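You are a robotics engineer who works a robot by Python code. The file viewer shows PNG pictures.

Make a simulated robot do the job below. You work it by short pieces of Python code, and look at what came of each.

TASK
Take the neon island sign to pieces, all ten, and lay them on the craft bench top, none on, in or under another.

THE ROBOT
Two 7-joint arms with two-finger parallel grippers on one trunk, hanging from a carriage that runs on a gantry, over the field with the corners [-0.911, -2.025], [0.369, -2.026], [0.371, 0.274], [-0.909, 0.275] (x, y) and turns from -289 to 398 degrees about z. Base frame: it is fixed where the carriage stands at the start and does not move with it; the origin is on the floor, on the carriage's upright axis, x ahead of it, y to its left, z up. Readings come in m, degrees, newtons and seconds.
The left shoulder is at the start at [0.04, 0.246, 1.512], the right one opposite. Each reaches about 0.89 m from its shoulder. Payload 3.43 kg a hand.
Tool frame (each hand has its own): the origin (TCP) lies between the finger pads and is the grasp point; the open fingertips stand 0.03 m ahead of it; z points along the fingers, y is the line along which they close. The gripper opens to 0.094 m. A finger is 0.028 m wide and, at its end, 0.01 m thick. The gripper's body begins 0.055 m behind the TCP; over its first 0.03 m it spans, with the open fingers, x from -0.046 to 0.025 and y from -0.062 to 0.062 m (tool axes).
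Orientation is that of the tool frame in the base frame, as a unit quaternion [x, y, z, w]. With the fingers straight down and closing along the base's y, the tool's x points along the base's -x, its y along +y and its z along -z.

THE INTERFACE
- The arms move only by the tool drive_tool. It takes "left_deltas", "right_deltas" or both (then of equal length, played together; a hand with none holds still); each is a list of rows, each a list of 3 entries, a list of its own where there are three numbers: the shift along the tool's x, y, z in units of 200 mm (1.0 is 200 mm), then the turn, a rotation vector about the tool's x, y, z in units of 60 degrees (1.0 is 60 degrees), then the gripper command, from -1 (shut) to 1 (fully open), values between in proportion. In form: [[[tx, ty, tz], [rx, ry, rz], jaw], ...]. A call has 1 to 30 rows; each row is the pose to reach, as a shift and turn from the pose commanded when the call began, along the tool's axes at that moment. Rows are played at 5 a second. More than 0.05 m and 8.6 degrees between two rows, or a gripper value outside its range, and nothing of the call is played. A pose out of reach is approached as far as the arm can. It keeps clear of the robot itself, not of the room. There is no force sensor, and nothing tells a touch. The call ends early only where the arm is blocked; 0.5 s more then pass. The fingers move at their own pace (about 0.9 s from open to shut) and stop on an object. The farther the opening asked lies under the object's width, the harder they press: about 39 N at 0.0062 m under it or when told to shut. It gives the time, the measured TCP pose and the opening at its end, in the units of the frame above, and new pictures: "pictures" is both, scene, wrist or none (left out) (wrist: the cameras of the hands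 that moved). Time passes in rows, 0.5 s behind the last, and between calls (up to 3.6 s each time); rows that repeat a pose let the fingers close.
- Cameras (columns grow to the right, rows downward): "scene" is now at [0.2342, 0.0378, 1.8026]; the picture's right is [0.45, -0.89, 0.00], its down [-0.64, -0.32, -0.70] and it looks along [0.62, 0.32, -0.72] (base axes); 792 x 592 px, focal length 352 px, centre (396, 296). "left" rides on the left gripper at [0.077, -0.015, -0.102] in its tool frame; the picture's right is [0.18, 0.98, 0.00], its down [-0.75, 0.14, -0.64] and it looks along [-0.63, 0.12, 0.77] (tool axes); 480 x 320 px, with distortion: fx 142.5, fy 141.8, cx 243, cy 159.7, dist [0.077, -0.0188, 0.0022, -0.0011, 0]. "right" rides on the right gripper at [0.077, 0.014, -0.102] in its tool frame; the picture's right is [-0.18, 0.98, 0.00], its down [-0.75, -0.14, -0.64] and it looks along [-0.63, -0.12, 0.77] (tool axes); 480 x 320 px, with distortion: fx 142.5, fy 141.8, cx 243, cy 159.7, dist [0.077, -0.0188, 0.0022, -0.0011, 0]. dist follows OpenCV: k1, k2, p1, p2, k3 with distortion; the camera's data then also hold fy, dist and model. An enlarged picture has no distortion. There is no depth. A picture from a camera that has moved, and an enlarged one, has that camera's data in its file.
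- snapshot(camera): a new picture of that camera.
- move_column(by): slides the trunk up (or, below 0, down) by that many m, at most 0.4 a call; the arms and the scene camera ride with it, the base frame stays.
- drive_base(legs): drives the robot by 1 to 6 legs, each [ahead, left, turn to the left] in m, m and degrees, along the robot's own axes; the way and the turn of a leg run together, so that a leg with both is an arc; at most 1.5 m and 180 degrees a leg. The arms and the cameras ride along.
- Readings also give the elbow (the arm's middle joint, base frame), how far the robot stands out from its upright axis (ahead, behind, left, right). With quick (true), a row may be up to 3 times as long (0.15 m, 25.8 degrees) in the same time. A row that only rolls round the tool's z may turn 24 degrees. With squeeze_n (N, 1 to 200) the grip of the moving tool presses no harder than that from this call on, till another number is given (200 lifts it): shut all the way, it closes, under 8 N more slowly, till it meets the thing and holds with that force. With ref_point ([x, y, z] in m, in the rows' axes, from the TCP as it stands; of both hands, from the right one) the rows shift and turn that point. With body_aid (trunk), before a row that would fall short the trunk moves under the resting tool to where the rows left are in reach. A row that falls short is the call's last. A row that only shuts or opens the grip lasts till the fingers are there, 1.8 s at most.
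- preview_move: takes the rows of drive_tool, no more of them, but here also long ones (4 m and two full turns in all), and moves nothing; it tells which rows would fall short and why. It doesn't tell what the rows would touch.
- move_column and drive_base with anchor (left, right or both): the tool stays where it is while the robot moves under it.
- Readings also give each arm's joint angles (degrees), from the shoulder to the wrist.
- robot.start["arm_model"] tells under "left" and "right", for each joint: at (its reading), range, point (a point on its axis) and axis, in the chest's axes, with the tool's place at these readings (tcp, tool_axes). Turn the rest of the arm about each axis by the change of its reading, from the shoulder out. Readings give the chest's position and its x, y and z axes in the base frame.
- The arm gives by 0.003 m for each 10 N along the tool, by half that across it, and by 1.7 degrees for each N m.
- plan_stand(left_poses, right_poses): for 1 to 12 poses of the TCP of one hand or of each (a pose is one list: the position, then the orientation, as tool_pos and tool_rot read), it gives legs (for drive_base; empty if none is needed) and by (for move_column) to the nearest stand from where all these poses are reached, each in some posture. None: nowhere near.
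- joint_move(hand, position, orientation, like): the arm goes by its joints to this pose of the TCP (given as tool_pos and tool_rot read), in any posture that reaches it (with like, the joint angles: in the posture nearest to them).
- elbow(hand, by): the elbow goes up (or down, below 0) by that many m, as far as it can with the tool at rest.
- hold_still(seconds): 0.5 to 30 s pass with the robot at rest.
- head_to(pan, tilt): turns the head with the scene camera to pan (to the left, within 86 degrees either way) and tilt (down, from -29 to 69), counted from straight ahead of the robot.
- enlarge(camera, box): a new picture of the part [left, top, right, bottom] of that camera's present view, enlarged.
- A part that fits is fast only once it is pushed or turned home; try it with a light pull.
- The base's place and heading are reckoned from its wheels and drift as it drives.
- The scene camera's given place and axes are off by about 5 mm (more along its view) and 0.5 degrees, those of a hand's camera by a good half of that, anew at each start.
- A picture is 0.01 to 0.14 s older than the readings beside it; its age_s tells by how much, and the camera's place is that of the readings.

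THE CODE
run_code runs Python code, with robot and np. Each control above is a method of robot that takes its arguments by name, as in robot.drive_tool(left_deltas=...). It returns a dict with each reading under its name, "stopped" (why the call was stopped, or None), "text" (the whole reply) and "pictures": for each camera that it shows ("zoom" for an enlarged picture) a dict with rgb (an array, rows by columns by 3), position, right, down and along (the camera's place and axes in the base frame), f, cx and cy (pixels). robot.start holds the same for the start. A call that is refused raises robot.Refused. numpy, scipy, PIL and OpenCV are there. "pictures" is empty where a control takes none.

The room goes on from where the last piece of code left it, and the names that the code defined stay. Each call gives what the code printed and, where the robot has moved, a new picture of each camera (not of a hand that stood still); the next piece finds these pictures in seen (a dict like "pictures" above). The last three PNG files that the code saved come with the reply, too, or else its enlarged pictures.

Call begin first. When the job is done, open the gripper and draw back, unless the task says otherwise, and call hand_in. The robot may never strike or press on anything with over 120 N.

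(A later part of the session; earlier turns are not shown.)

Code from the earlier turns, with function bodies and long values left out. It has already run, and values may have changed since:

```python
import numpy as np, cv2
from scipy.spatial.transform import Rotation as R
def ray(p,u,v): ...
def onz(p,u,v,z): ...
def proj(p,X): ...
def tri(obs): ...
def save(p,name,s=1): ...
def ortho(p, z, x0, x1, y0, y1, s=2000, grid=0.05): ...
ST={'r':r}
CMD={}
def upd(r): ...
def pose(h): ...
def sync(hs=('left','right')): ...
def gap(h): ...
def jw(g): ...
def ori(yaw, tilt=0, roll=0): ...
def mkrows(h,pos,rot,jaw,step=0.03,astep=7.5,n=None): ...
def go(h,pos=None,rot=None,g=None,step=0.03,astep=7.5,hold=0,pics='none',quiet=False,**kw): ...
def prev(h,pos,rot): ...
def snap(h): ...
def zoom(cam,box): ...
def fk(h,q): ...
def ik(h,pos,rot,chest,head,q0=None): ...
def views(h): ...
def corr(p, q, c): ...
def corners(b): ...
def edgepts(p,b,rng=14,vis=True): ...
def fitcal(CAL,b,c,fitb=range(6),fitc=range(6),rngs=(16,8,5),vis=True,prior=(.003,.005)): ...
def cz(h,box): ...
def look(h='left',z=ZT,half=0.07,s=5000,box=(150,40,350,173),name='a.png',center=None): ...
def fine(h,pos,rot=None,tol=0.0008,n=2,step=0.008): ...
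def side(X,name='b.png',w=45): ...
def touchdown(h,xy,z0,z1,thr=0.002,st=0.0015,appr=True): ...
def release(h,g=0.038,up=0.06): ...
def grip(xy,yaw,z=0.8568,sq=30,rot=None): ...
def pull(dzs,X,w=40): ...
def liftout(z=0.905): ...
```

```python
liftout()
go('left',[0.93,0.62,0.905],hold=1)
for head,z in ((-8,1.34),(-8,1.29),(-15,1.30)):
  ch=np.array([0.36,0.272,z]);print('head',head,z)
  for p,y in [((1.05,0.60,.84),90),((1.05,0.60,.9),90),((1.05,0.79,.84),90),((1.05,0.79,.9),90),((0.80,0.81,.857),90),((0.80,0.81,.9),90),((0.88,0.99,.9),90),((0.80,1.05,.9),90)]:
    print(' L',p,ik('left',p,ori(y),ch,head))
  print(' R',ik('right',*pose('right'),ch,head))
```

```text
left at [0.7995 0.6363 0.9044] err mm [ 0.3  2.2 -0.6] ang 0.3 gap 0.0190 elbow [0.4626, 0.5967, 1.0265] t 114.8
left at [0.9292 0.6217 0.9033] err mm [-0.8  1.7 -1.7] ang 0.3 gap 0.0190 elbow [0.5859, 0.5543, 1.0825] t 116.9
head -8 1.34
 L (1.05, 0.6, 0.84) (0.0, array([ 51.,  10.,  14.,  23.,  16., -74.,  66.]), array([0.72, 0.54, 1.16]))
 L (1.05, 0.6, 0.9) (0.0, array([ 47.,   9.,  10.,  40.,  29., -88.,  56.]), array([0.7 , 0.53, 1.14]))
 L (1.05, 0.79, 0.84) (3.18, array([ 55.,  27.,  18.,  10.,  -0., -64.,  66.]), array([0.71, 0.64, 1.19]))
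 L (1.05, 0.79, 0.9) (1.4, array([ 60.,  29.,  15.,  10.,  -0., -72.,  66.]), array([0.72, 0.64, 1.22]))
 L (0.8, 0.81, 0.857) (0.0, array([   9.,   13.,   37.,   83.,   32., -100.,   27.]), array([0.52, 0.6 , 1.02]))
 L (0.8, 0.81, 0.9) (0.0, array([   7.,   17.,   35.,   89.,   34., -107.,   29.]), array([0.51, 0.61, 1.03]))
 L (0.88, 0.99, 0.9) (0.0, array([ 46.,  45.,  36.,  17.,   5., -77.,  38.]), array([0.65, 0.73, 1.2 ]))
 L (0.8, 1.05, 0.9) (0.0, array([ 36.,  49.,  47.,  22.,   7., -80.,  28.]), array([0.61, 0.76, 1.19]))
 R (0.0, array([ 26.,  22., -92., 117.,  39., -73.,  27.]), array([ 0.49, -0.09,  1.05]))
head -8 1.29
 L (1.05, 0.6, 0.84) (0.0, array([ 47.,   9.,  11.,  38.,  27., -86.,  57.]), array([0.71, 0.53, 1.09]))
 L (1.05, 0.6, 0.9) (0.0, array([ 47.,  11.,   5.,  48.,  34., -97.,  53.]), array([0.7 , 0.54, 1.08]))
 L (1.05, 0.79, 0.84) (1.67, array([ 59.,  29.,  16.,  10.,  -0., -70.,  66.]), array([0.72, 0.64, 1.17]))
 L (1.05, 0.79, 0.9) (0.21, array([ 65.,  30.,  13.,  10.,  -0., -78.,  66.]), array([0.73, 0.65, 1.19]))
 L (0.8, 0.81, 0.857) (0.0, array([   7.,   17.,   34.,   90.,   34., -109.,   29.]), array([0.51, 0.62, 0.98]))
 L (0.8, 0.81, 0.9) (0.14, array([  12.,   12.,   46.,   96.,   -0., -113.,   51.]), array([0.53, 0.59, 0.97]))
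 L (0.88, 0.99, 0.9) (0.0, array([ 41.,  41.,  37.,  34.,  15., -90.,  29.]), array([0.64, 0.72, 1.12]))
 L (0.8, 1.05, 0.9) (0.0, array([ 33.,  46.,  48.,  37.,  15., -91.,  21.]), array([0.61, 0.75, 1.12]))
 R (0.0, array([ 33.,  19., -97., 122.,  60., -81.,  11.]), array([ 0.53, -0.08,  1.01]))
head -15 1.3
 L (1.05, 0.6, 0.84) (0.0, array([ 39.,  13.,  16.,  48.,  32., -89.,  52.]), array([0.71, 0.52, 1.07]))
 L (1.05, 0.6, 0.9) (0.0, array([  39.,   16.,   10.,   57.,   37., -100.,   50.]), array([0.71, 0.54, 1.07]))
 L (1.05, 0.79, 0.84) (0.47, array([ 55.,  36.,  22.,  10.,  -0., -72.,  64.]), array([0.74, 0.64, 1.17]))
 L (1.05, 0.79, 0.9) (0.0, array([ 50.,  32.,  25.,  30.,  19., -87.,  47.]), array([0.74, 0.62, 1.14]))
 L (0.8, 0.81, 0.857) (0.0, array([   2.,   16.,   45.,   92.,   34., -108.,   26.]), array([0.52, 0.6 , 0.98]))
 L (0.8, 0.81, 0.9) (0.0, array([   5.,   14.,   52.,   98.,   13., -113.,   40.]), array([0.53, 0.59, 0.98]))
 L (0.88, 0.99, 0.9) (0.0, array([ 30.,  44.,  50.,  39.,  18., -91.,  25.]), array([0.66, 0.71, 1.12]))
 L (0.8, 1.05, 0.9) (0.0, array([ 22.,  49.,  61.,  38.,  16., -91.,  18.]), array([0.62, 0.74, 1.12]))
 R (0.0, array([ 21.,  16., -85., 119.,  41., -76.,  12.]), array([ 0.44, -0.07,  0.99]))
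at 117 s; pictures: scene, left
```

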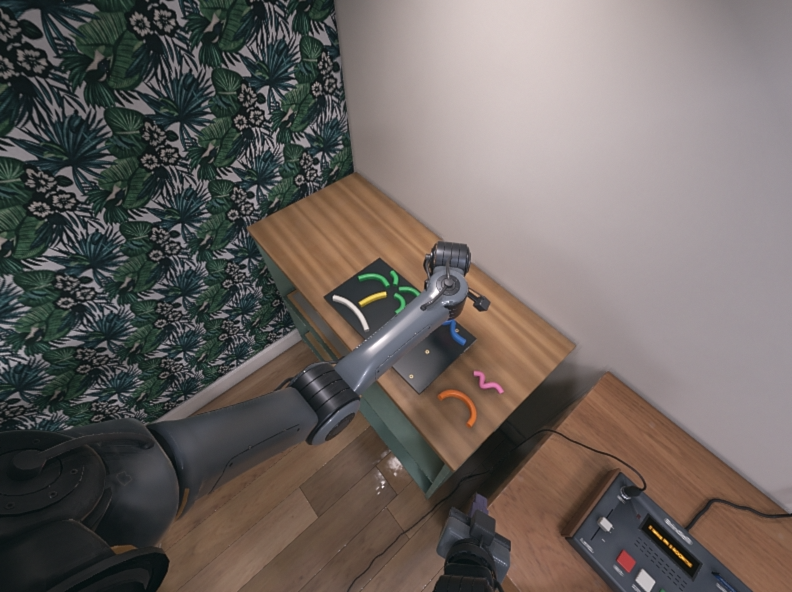

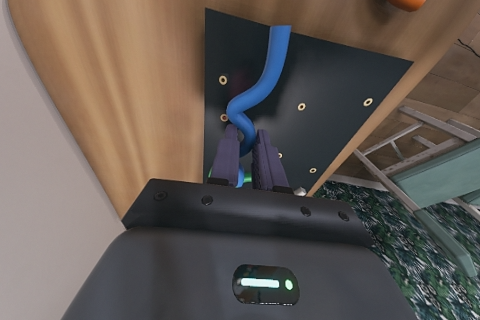

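```python
r=upd(robot.drive_base(legs=[[0,0,-26]],anchor='both'));print(r['text'])
r=upd(robot.move_column(by=-0.035,anchor='both'));print(r['text']);sync()
r=upd(robot.head_to(pan=62,tilt=57))
```

```text
clock: 121.3
left_tool_pos: [0.9302, 0.6204, 0.904]
left_tool_rot: [0.723, -0.691, -0.001, 0.002]
left_finger_gap: 0.019
left_joint angles: [11.3, 17.8, 15.5, 87.4, 45.9, -109.2, 47.3]
left_elbow: [0.5992, 0.571, 1.0368]
right_tool_pos: [0.6899, 0.2877, 0.9193]
right_tool_rot: [-0.18, 0.923, 0.063, 0.334]
right_finger_gap: 0.0
right_joint angles: [17.7, 15.7, -82.2, 113.2, 24.7, -69.6, 21.4]
right_elbow: [0.4033, -0.0661, 1.0231]
trunk travel left (down, up): [-0.496, 0.285]
robot x, y, heading: [0.3591, 0.2709, -18.4]
stands out: [0.499, 0.094, 0.56, 0.37]
chest position: [0.3597, 0.2731, 1.3414]
chest axes: [[0.9502, -0.3116, -0.0001], [0.3116, 0.9502, -0.0001], [0.0002, 0.0001, 1.0]]
head pan, tilt: [42.0, 55.0]
clock: 122.4
left_tool_pos: [0.9302, 0.6205, 0.9045]
left_tool_rot: [0.723, -0.691, -0.001, 0.002]
left_finger_gap: 0.019
left_joint angles: [11.0, 21.3, 13.5, 91.5, 45.6, -115.0, 49.8]
left_elbow: [0.6024, 0.5911, 1.0081]
right_tool_pos: [0.69, 0.2877, 0.9197]
right_tool_rot: [-0.179, 0.923, 0.062, 0.335]
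right_finger_gap: 0.0
right_joint angles: [20.2, 15.1, -82.7, 117.5, 26.6, -75.1, 20.3]
right_elbow: [0.4191, -0.0684, 0.9959]
trunk travel left (down, up): [-0.461, 0.32]
robot x, y, heading: [0.3591, 0.2709, -18.4]
stands out: [0.499, 0.094, 0.561, 0.369]
chest position: [0.3609, 0.2727, 1.3079]
chest axes: [[0.9502, -0.3116, 0.0], [0.3116, 0.9502, 0.0], [0.0, 0.0, 1.0]]
head pan, tilt: [42.0, 55.0]
at 124 s; pictures: scene
```

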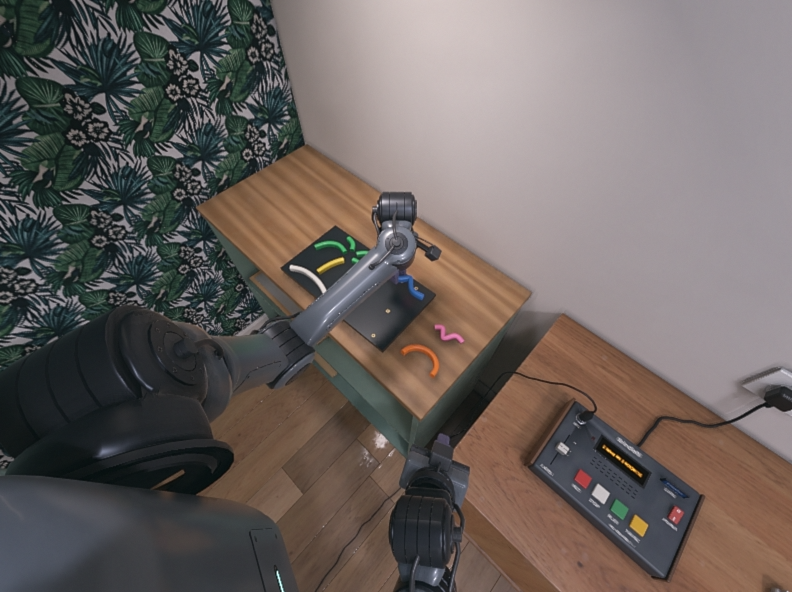

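```python
t=prev('left',[1.075,0.50,0.90],ori(93));print(t)
assert 'every row' in t
go('left',[1.075,0.50,0.90],ori(93),hold=1)
touchdown('left',(1.075,0.50),0.848,0.838)
release('left',g=0.042,up=0.06)
look(z=0.815,half=0.1,s=3000,box=(130,20,370,180),name='c.png');
t=prev('left',[0.802,0.80,0.895],ori(90));print(t)
if 'every row' in t:
    go('left',[0.802,0.80,0.895],ori(90),g=0.032,hold=2)
    go('left',[0.802,0.80,0.882],step=0.01,hold=2)
    look(half=0.09,s=4000,box=(130,20,370,180));
```

```text
every row is in reach
left at [1.0756 0.4989 0.8997] err mm [ 0.6 -1.1 -0.3] ang 0.3 gap 0.0189 elbow [0.7256, 0.4891, 1.0818] t 125.7
0.8465:-0.3 0.8450:0.3 0.8435:-0.1 0.8420:-0.0 0.8405:0.8 0.8390:2.3 final [1.0748 0.4997 0.8413]
left at [1.0748 0.4999 0.9006] err mm [-0.2 -0.1 -1. ] ang 0.3 gap 0.0417 elbow [0.7237, 0.4873, 1.0815] t 136.3
every row is in reach
left at [0.8019 0.7989 0.8946] err mm [-0.1 -1.1 -0.4] ang 0.3 gap 0.0318 elbow [0.5195, 0.6167, 0.996] t 139.6
left at [0.8014 0.8006 0.8809] err mm [-0.6  0.6 -1.1] ang 0.2 gap 0.0318 elbow [0.5228, 0.6119, 0.9924] t 140.4
at 140 s; pictures: scene, left, c.png, a.png
```

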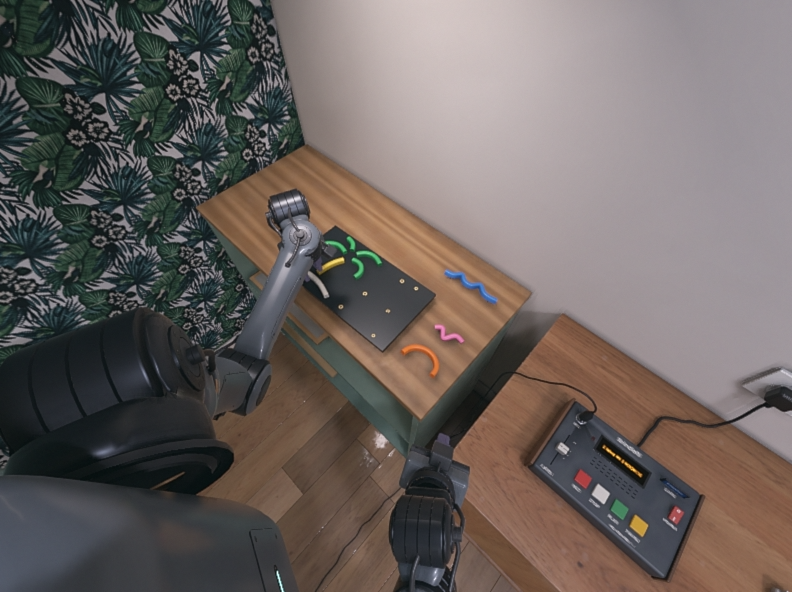

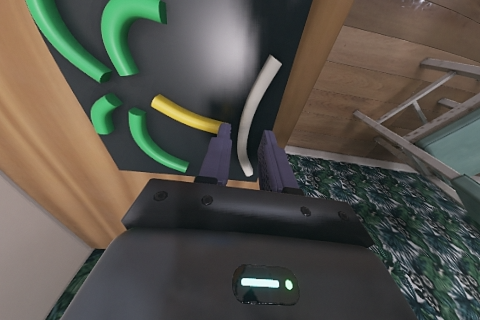

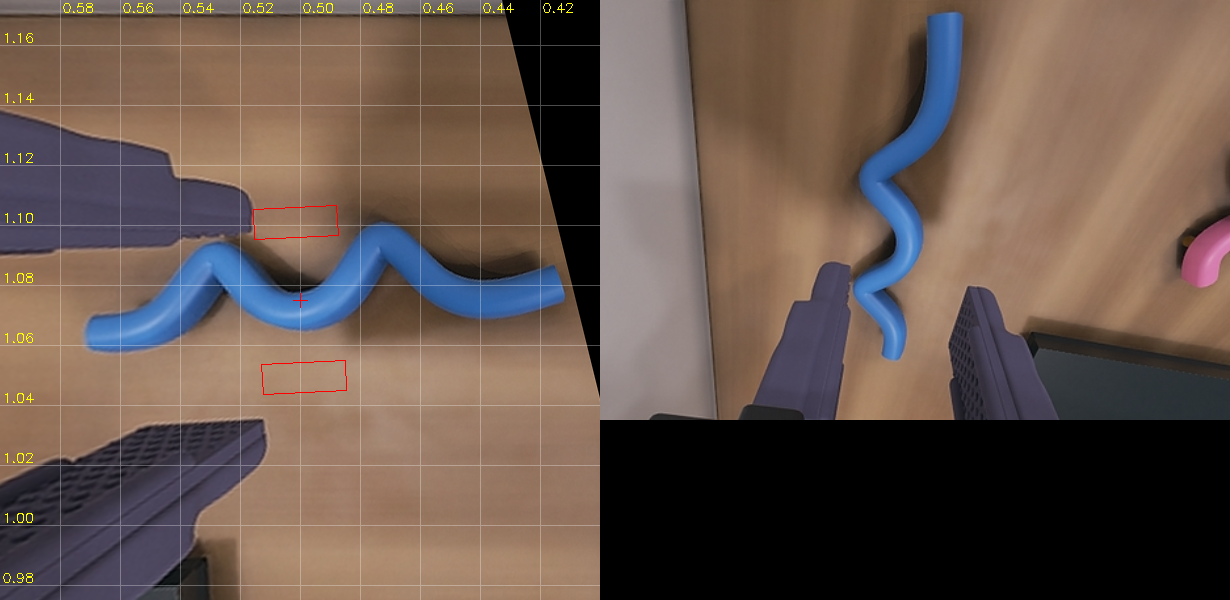

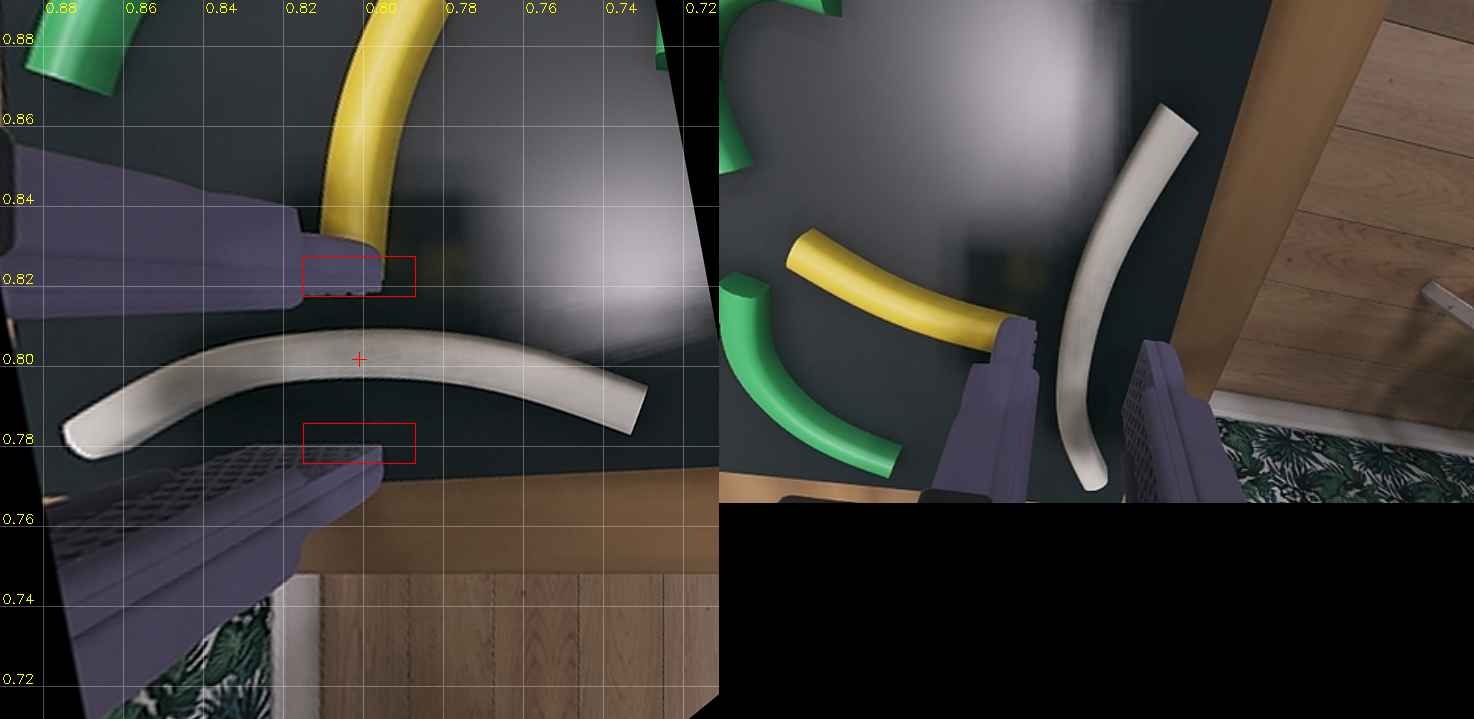

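```python
go('left',[0.83,0.80,0.895],hold=0)
t=prev('left',[0.86,0.799,0.89],ori(-12));print(t)
if 'every row' in t:
    go('left',[0.86,0.799,0.89],ori(-12),g=0.036,hold=2)
    go('left',[0.86,0.799,0.882],step=0.01,hold=2)
    look();
```

```text
left at [0.8302 0.8004 0.8953] err mm [0.2 0.4 0.3] ang 0.2 gap 0.0318 elbow [0.5453, 0.6215, 1.0009] t 141.2
left hand would fall short: row 3, 4, 5, 6 (row 3: the arm would meet the robot's body; short by 0.002 m and 8.0 degrees; another posture of the arm reaches the last pose; with body_aid the robot looks for a place from which the rows are in reach)
at 141 s; pictures: scene, left
```

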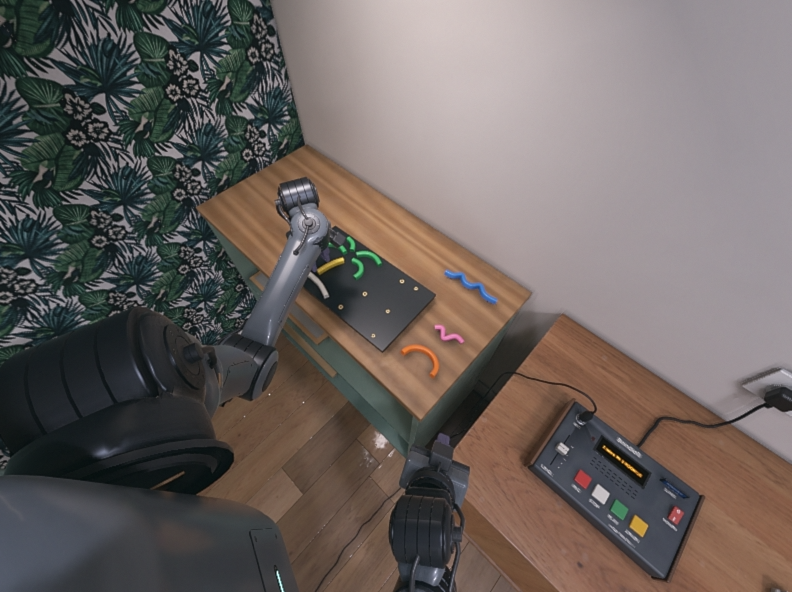

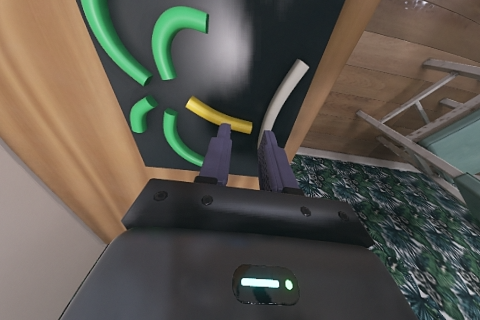

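```python
t=prev('left',[0.86,0.799,0.89],ori(168));print(t)
if 'every row' in t:
    go('left',[0.86,0.799,0.89],ori(168),g=0.036,hold=2)
    go('left',[0.86,0.799,0.882],step=0.01,hold=2)
    look();print(ST['r']['left_joint angles'])
```

```text
every row is in reach
left at [0.8599 0.7987 0.8902] err mm [-0.1 -0.3  0.2] ang 0.2 gap 0.0358 elbow [0.5739, 0.6454, 1.0191] t 143.8
left at [0.8598 0.7985 0.8823] err mm [-0.2 -0.5  0.3] ang 0.1 gap 0.0358 elbow [0.5757, 0.6425, 1.0172] t 144.6
[4.7, 27.3, 33.2, 81.6, 60.7, -112.6, 89.6]
at 145 s; pictures: scene, left, a.png
```

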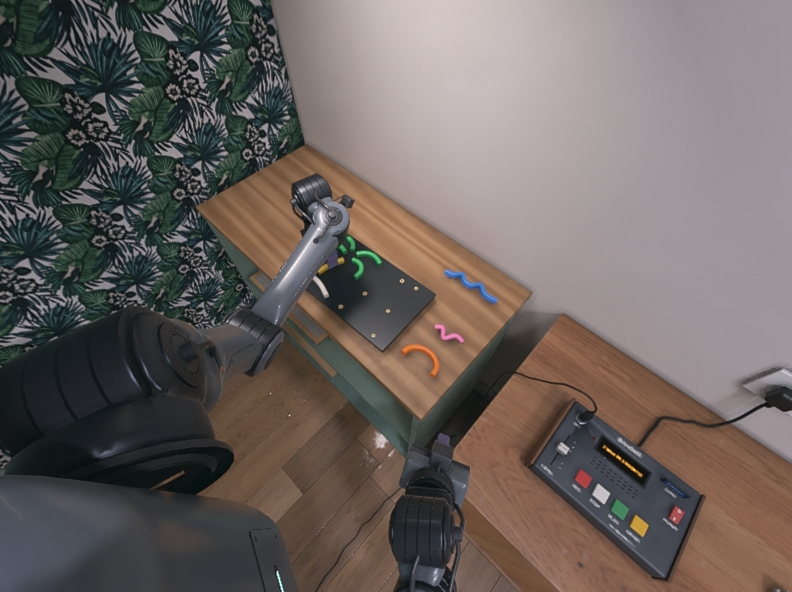

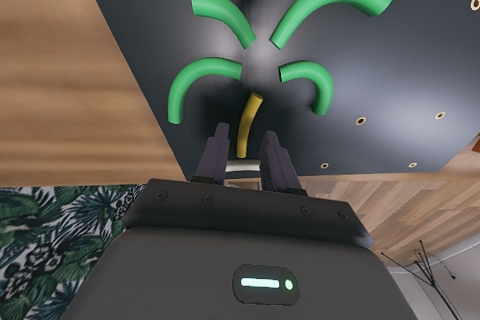

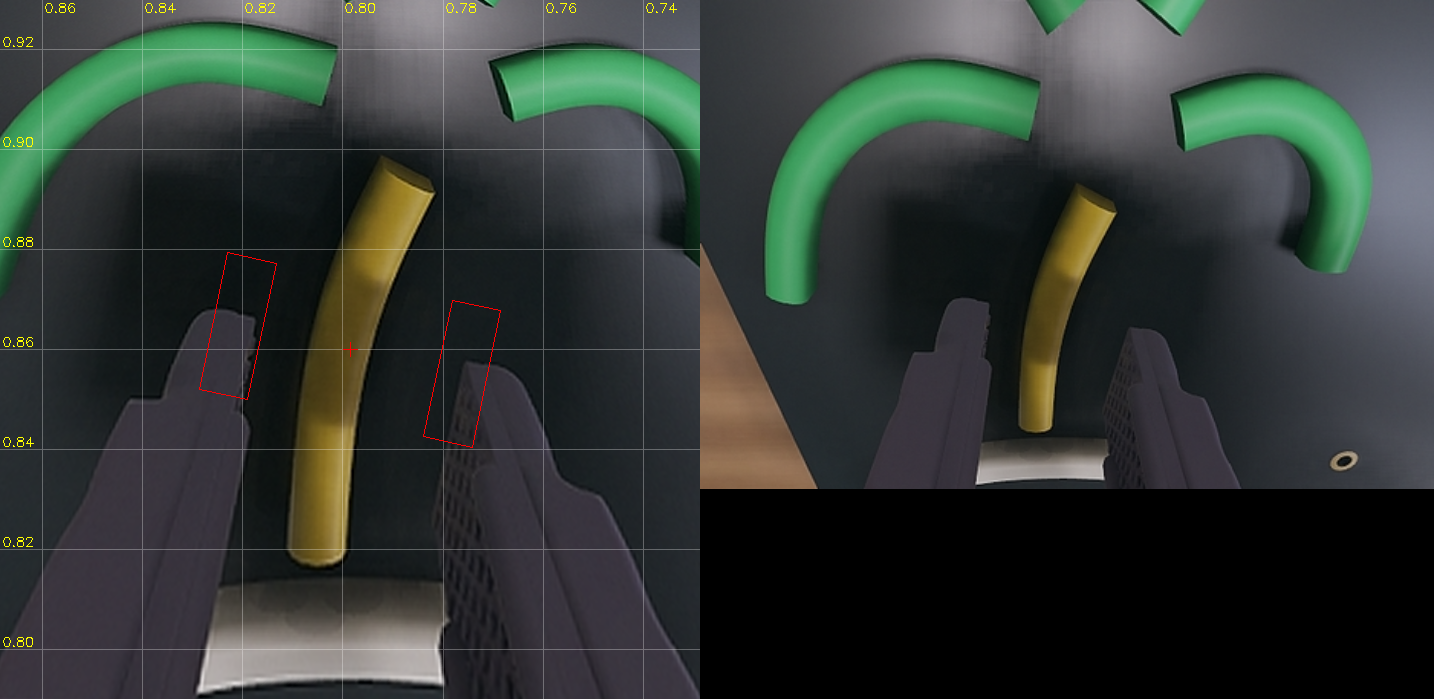

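```python
grip((0.86,0.8003),167)
pull((0.003,0.006,0.009,0.012,0.016),[0.86,0.80,0.825],w=35)
for p,y in [((0.89,0.985,0.895),160),((0.89,0.985,0.84),160)]: print(prev('left',p,ori(y)))
```

```text
left fine [0.8589 0.8005 0.8572] err [-1.1  0.2  0.4]
left at [0.8598 0.8    0.8567] err mm [-0.2 -0.4 -0.3] ang 0.2 gap 0.0114 elbow [0.5813, 0.6239, 1.0111] t 149.6
left at [0.8592 0.8002 0.8594] err mm [-0.8 -0.2 -0.6] ang 0.2 gap 0.0114 elbow [0.5797, 0.6266, 1.0125] t 150.4
left at [0.8597 0.8005 0.8621] err mm [-0.3  0.1 -0.9] ang 0.1 gap 0.0114 elbow [0.5821, 0.6303, 1.0088] t 151.1
left at [0.8596 0.7995 0.8653] err mm [-0.4 -0.9 -0.7] ang 0.1 gap 0.0114 elbow [0.5799, 0.6274, 1.0143] t 151.8
left at [0.859  0.7999 0.869 ] err mm [-1.  -0.5  0. ] ang 0.1 gap 0.0114 elbow [0.5769, 0.6332, 1.0135] t 152.5
left at [0.8605 0.7997 0.8731] err mm [ 0.5 -0.7  0.1] ang 0.1 gap 0.0114 elbow [0.5791, 0.6326, 1.0144] t 153.4
every row is in reach
every row is in reach
at 153 s; pictures: scene, left, b.png
```

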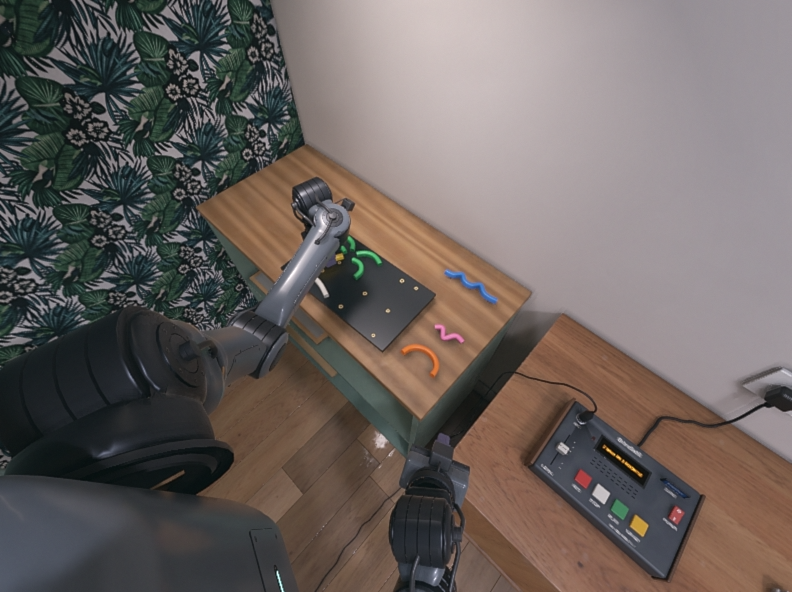

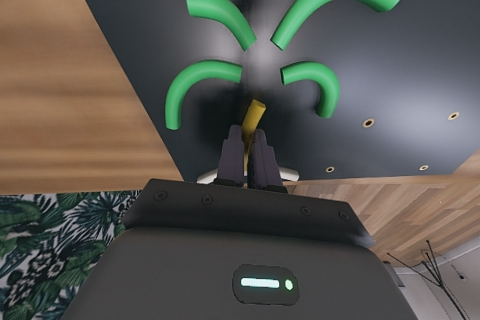

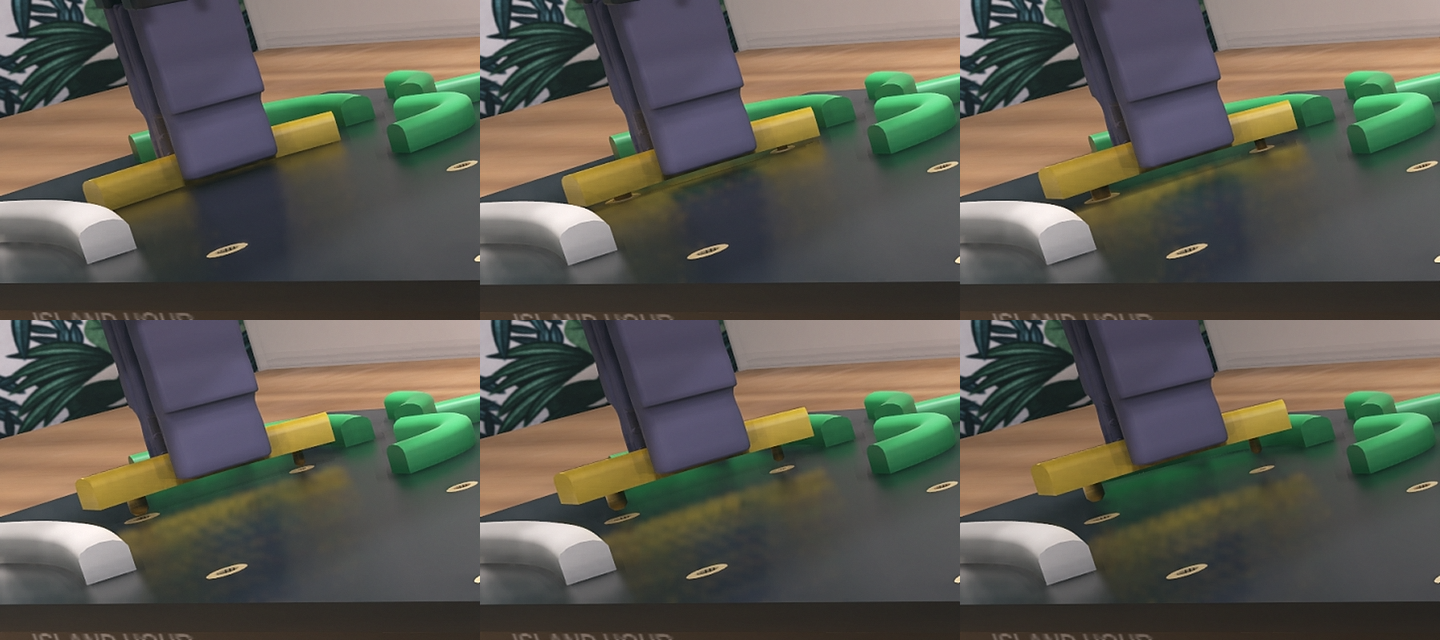

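```python
def lean(yaw,dirdeg,a):
    d=np.radians(dirdeg);ax=np.array([np.sin(d),-np.cos(d),0])
    return R.from_rotvec(ax*np.radians(a))*ori(yaw)
print(lean(160,70,12).apply([0,0,1]))
go('left',[0.86,0.80,0.895],step=0.01)
ro=lean(160,70,12)
ts=[prev('left',p,ro) for p in ((0.83,1.035,0.895),(0.83,1.035,0.838))];print(ts)
if all('every row' in t for t in ts):
    go('left',[0.83,1.035,0.895],ro,hold=1)
    touchdown('left',(0.83,1.035),0.847,0.835)
    release('left',g=0.04,up=0.055)
    look(z=0.81,half=0.1,s=3000,box=(130,20,370,180),name='c.png');
```

```text
[ 0.0711  0.1954 -0.9781]
left at [0.86   0.8001 0.8942] err mm [ 0.   0.1 -0.8] ang 0.1 gap 0.0114 elbow [0.5704, 0.6458, 1.0211] t 154.5
['every row is in reach', 'every row is in reach']
left at [0.8309 1.0354 0.8944] err mm [ 0.9  0.4 -0.6] ang 0.2 gap 0.0114 elbow [0.6458, 0.6969, 1.0914] t 156.8
0.8455:0.0 0.8440:1.3 0.8425:-0.9 0.8410:0.2 0.8395:1.4 0.8380:2.8 final [0.8307 1.0345 0.8408]
left at [0.8296 1.0368 0.8964] err mm [-0.4  1.8  0.3] ang 0.2 gap 0.0402 elbow [0.6406, 0.6976, 1.0919] t 167.2
at 167 s; pictures: scene, left, c.png
```

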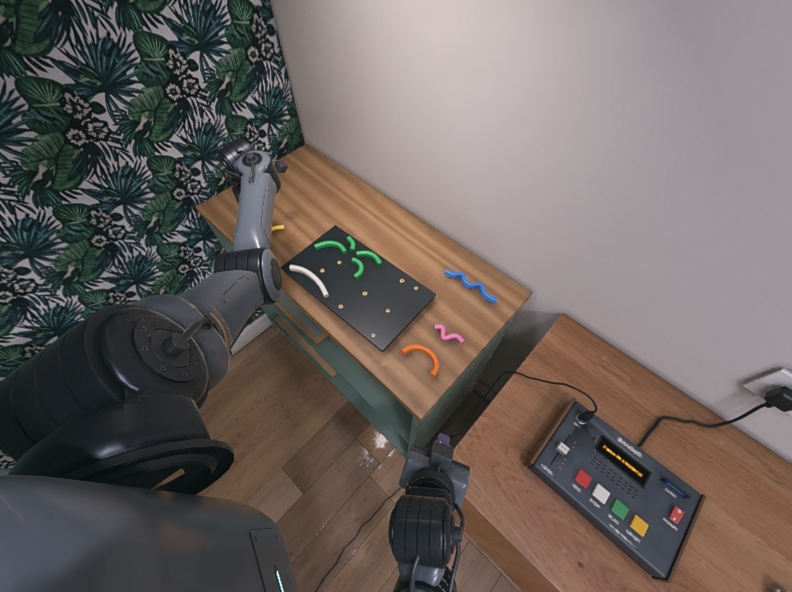

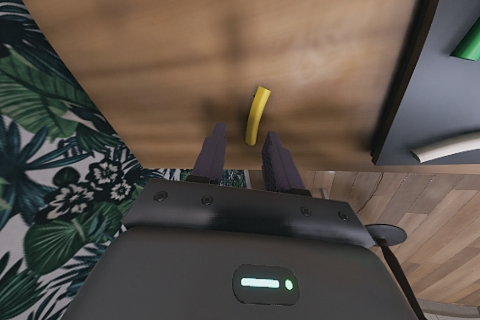

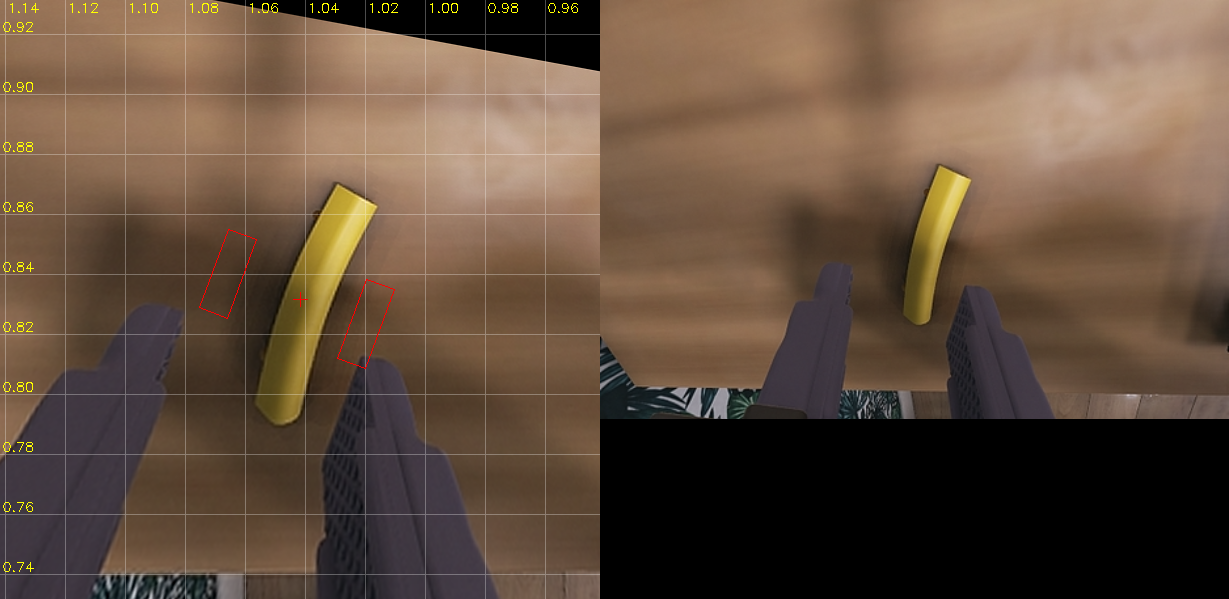

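```python
def over(xy,yaw,g=0.034,**kw):
    t=prev('left',[xy[0],xy[1],0.895],ori(yaw))
    assert 'every row' in t,t
    go('left',[xy[0],xy[1],0.895],ori(yaw),g=g,hold=1,quiet=True)
    go('left',[xy[0],xy[1],0.882],step=0.01,hold=2)
    look(**kw);
over((0.911,0.846),122)
```

```text
left at [0.911  0.8464 0.8815] err mm [ 0.   0.4 -0.5] ang 0.2 gap 0.0346 elbow [0.6368, 0.63, 1.0393] t 170.0
at 170 s; pictures: scene, left, a.png
```

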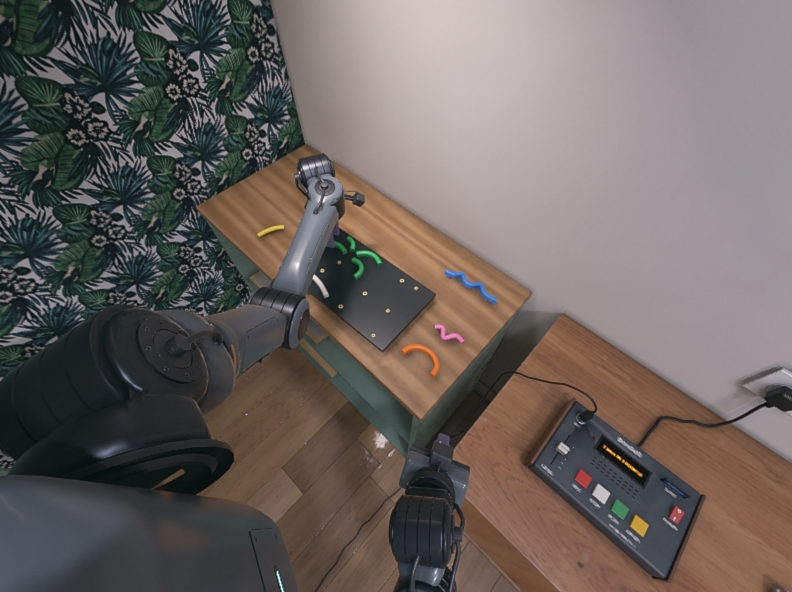

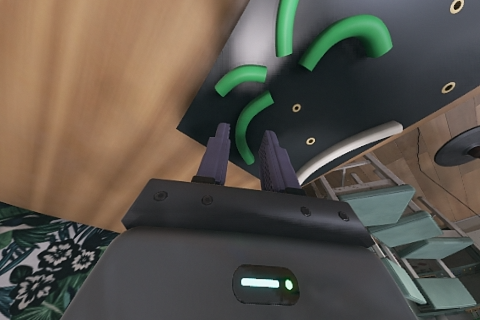

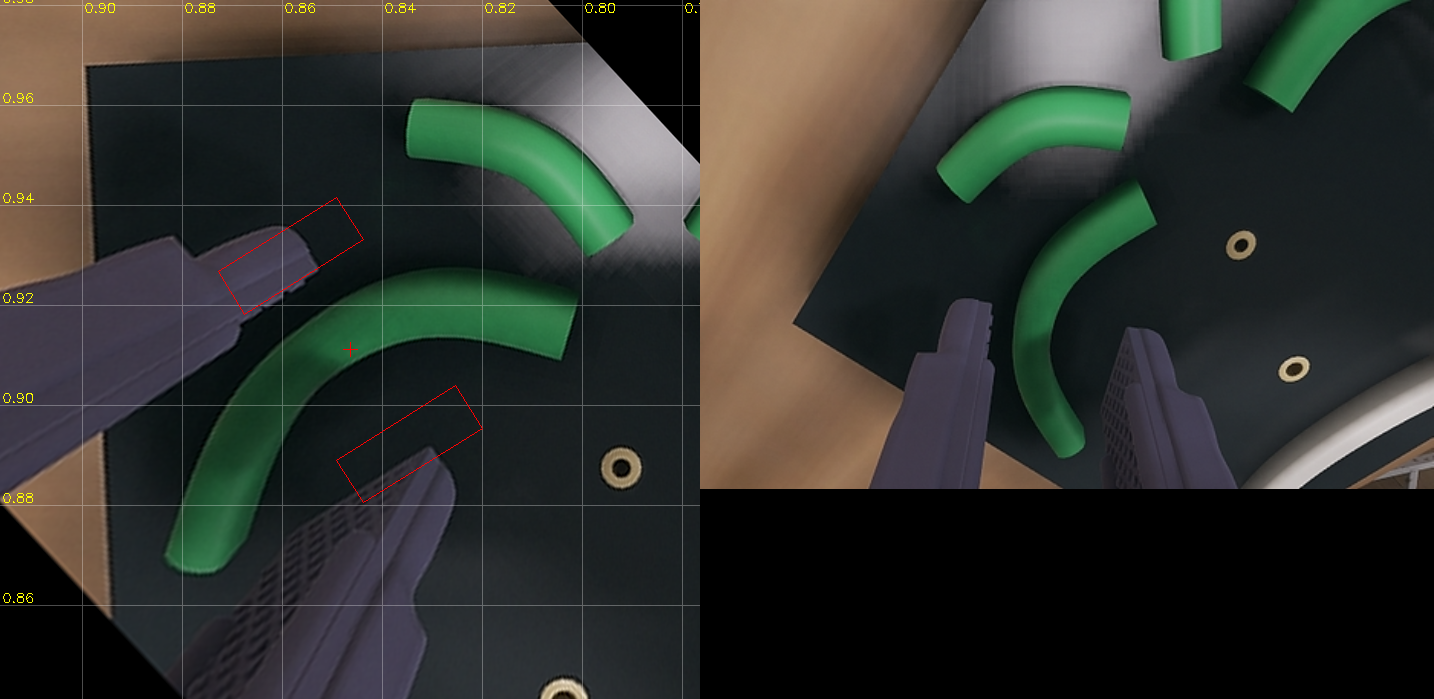

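```python
grip((0.9125,0.848),124)
pull((0.003,0.006,0.009,0.012,0.016),[0.91,0.84,0.825],w=30)
ro=lean(165,75,12)
print([prev('left',p,ro) for p in ((0.935,0.975,0.895),(0.935,0.975,0.838))])
```

```text
left fine [0.9125 0.8487 0.8575] err [0.  0.7 0.7]
left at [0.9128 0.8491 0.8574] err mm [0.3 1.1 0.6] ang 0.9 gap 0.0133 elbow [0.6425, 0.6203, 1.0396] t 174.0
left at [0.9118 0.8487 0.8567] err mm [-0.7  0.7 -3.1] ang 0.6 gap 0.0133 elbow [0.6432, 0.6236, 1.0387] t 175.0
left at [0.9113 0.8491 0.8602] err mm [-1.2  1.1 -2.6] ang 0.2 gap 0.0132 elbow [0.6428, 0.624, 1.0395] t 175.6
left at [0.9133 0.8493 0.8652] err mm [ 0.8  1.3 -0.6] ang 0.1 gap 0.0130 elbow [0.6425, 0.6231, 1.0395] t 176.6
left at [0.9122 0.8476 0.8686] err mm [-0.3 -0.4 -0.2] ang 0.1 gap 0.0130 elbow [0.6411, 0.6275, 1.043] t 177.6
left at [0.9113 0.8489 0.8716] err mm [-1.2  0.9 -1.2] ang 0.1 gap 0.0130 elbow [0.6398, 0.6285, 1.0417] t 178.6
['every row is in reach', 'every row is in reach']
at 179 s; pictures: scene, left, b.png
```

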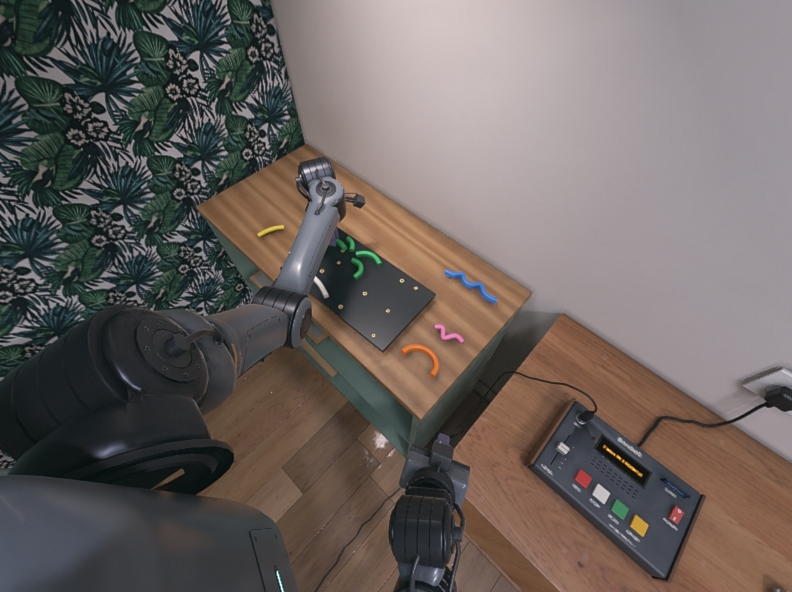

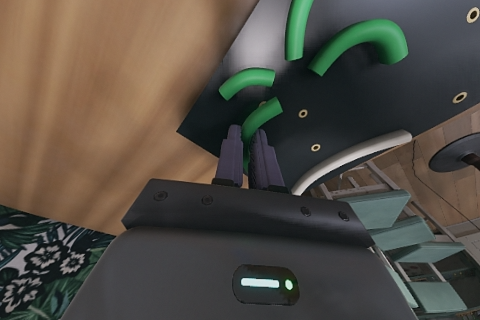

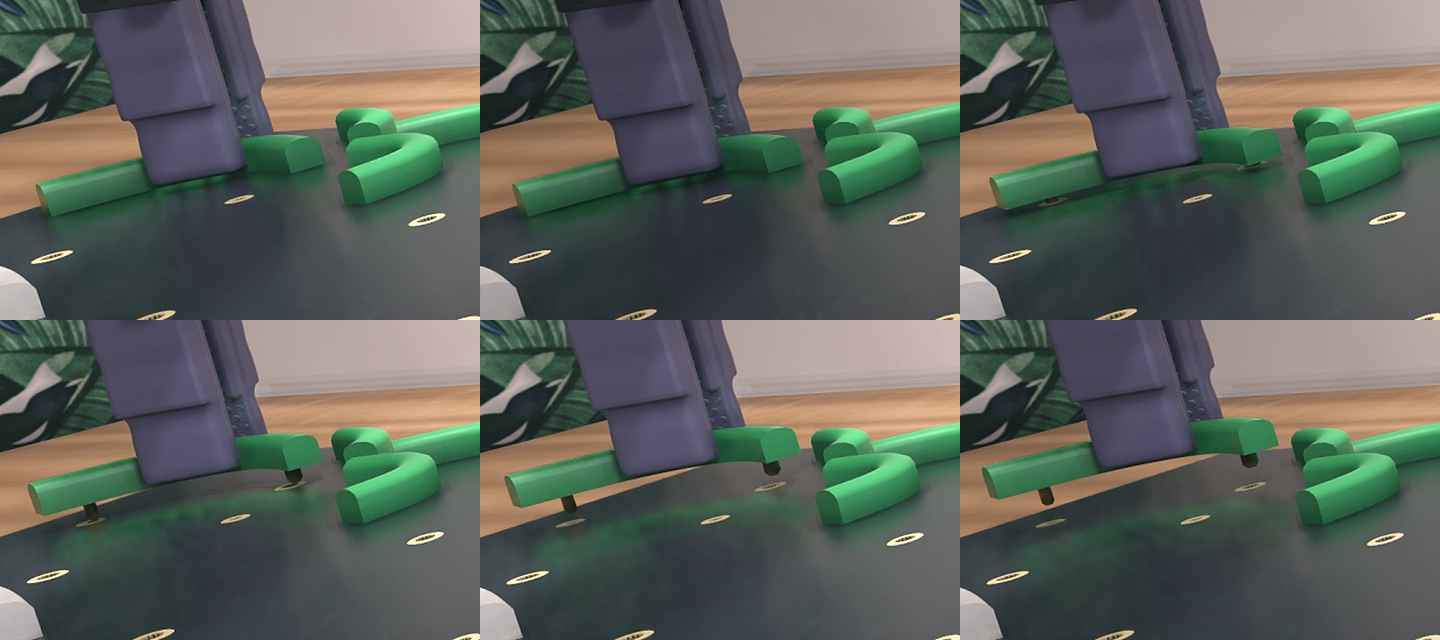

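```python
def put(xy,ro,g=0.04,z0=0.849):
    p=CMD['left'][0];go('left',[p[0],p[1],0.895],step=0.01,quiet=True)
    ts=[prev('left',q,ro) for q in ((xy[0],xy[1],0.895),(xy[0],xy[1],0.838))]
    assert all('every row' in t for t in ts),ts
    go('left',[xy[0],xy[1],0.895],ro,hold=1)
    touchdown('left',xy,z0,0.835)
    release('left',g=g,up=0.055)
    look(z=0.81,half=0.1,s=3000,box=(130,20,370,180),name='c.png');
put((0.935,0.975),lean(165,75,12))
over((0.951,0.812),62)
```

```text
left at [0.9354 0.9747 0.8955] err mm [ 0.4 -0.3  0.5] ang 0.1 gap 0.0130 elbow [0.6973, 0.6748, 1.1257] t 181.5
0.8475:-0.2 0.8460:-0.1 0.8445:-0.8 0.8430:0.5 0.8415:1.9 0.8400:3.3 final [0.9347 0.9754 0.8433]
left at [0.9345 0.9779 0.8977] err mm [-0.5  2.9 -0.9] ang 0.2 gap 0.0401 elbow [0.6993, 0.6781, 1.1294] t 192.1
left at [0.9522 0.8123 0.8812] err mm [ 1.2  0.3 -0.8] ang 0.4 gap 0.0342 elbow [0.6489, 0.6116, 1.0428] t 196.1
at 196 s; pictures: scene, left, c.png, a.png
```

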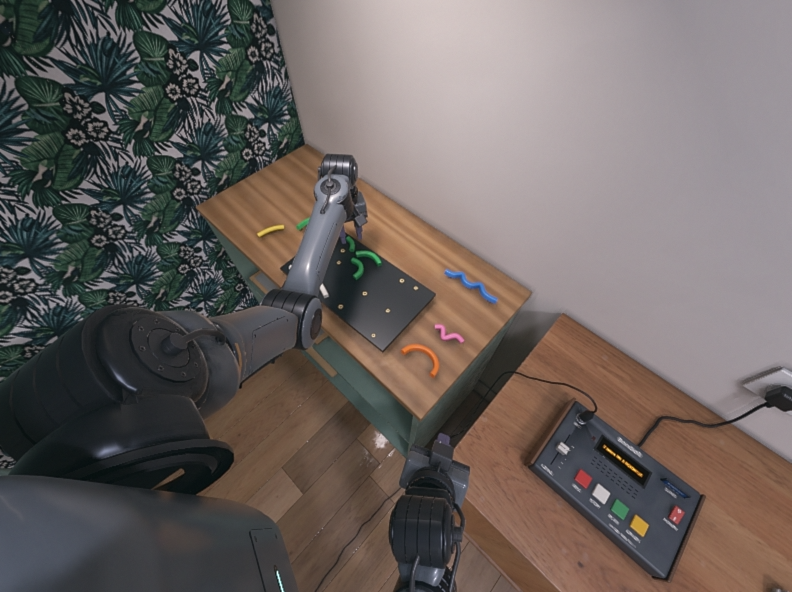

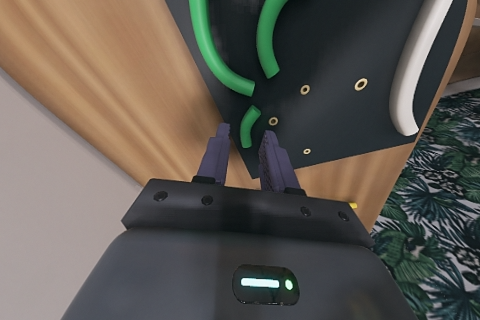

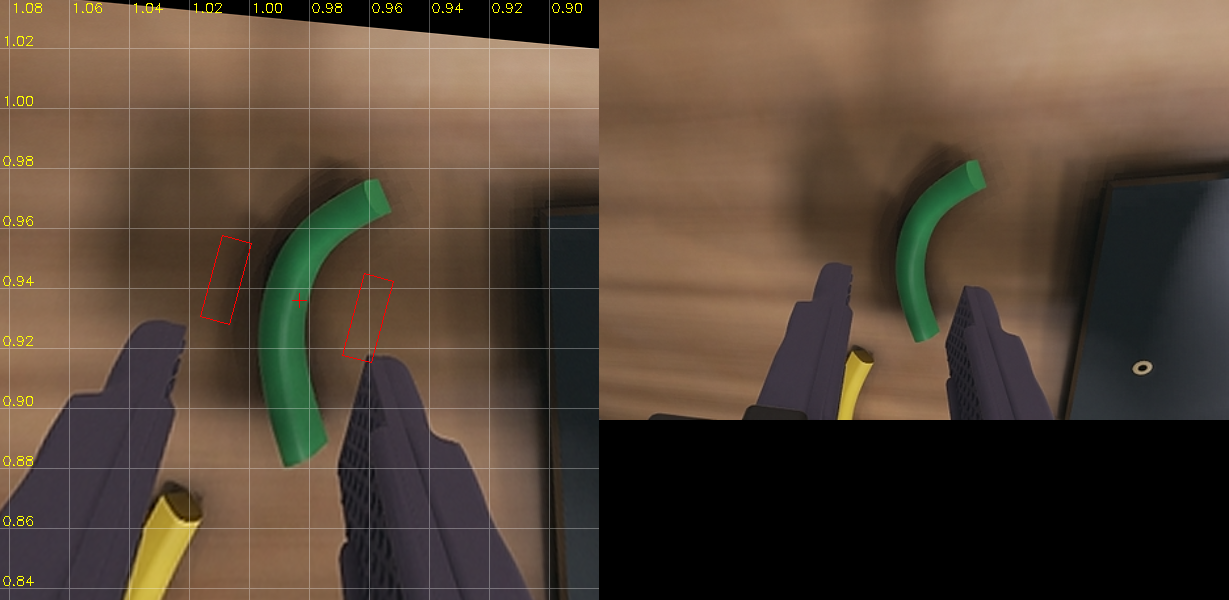

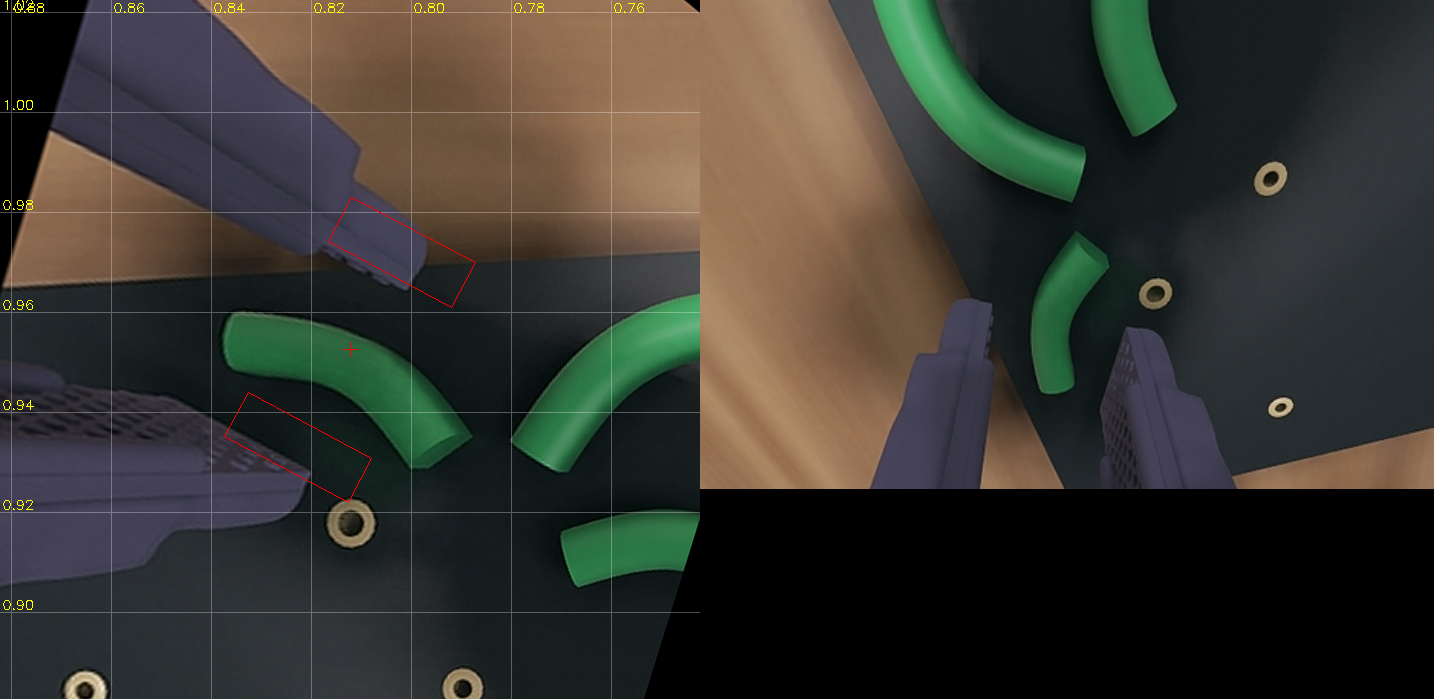

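```python
grip((0.9485,0.8127),62)
pull((0.003,0.006,0.009,0.012,0.016),[0.95,0.81,0.825],w=25)
```

```text
left fine [0.9482 0.8125 0.857 ] err [-0.3 -0.2  0.2]
left at [0.9487 0.8124 0.8571] err mm [ 0.8  0.7 -0. ] ang 0.3 gap 0.0143 elbow [0.648, 0.6077, 1.0362] t 201.4
left at [0.9486 0.8124 0.8571] err mm [ 0.7  0.7 -3. ] ang 0.4 gap 0.0143 elbow [0.648, 0.6077, 1.0362] t 202.1
left at [0.9493 0.8112 0.8634] err mm [ 1.4 -0.5  0.3] ang 0.4 gap 0.0145 elbow [0.6482, 0.6089, 1.0386] t 202.8
left at [0.9492 0.8118 0.8657] err mm [ 1.3  0.1 -0.4] ang 0.4 gap 0.0145 elbow [0.6458, 0.6121, 1.0363] t 203.6
left at [0.9485 0.8113 0.8688] err mm [ 0.6 -0.4 -0.3] ang 0.4 gap 0.0145 elbow [0.6458, 0.6121, 1.0363] t 204.3
left at [0.9471 0.8134 0.8731] err mm [-0.8  1.7 -0. ] ang 0.4 gap 0.0145 elbow [0.6481, 0.6092, 1.0405] t 205.2
at 205 s; pictures: scene, left, b.png
```

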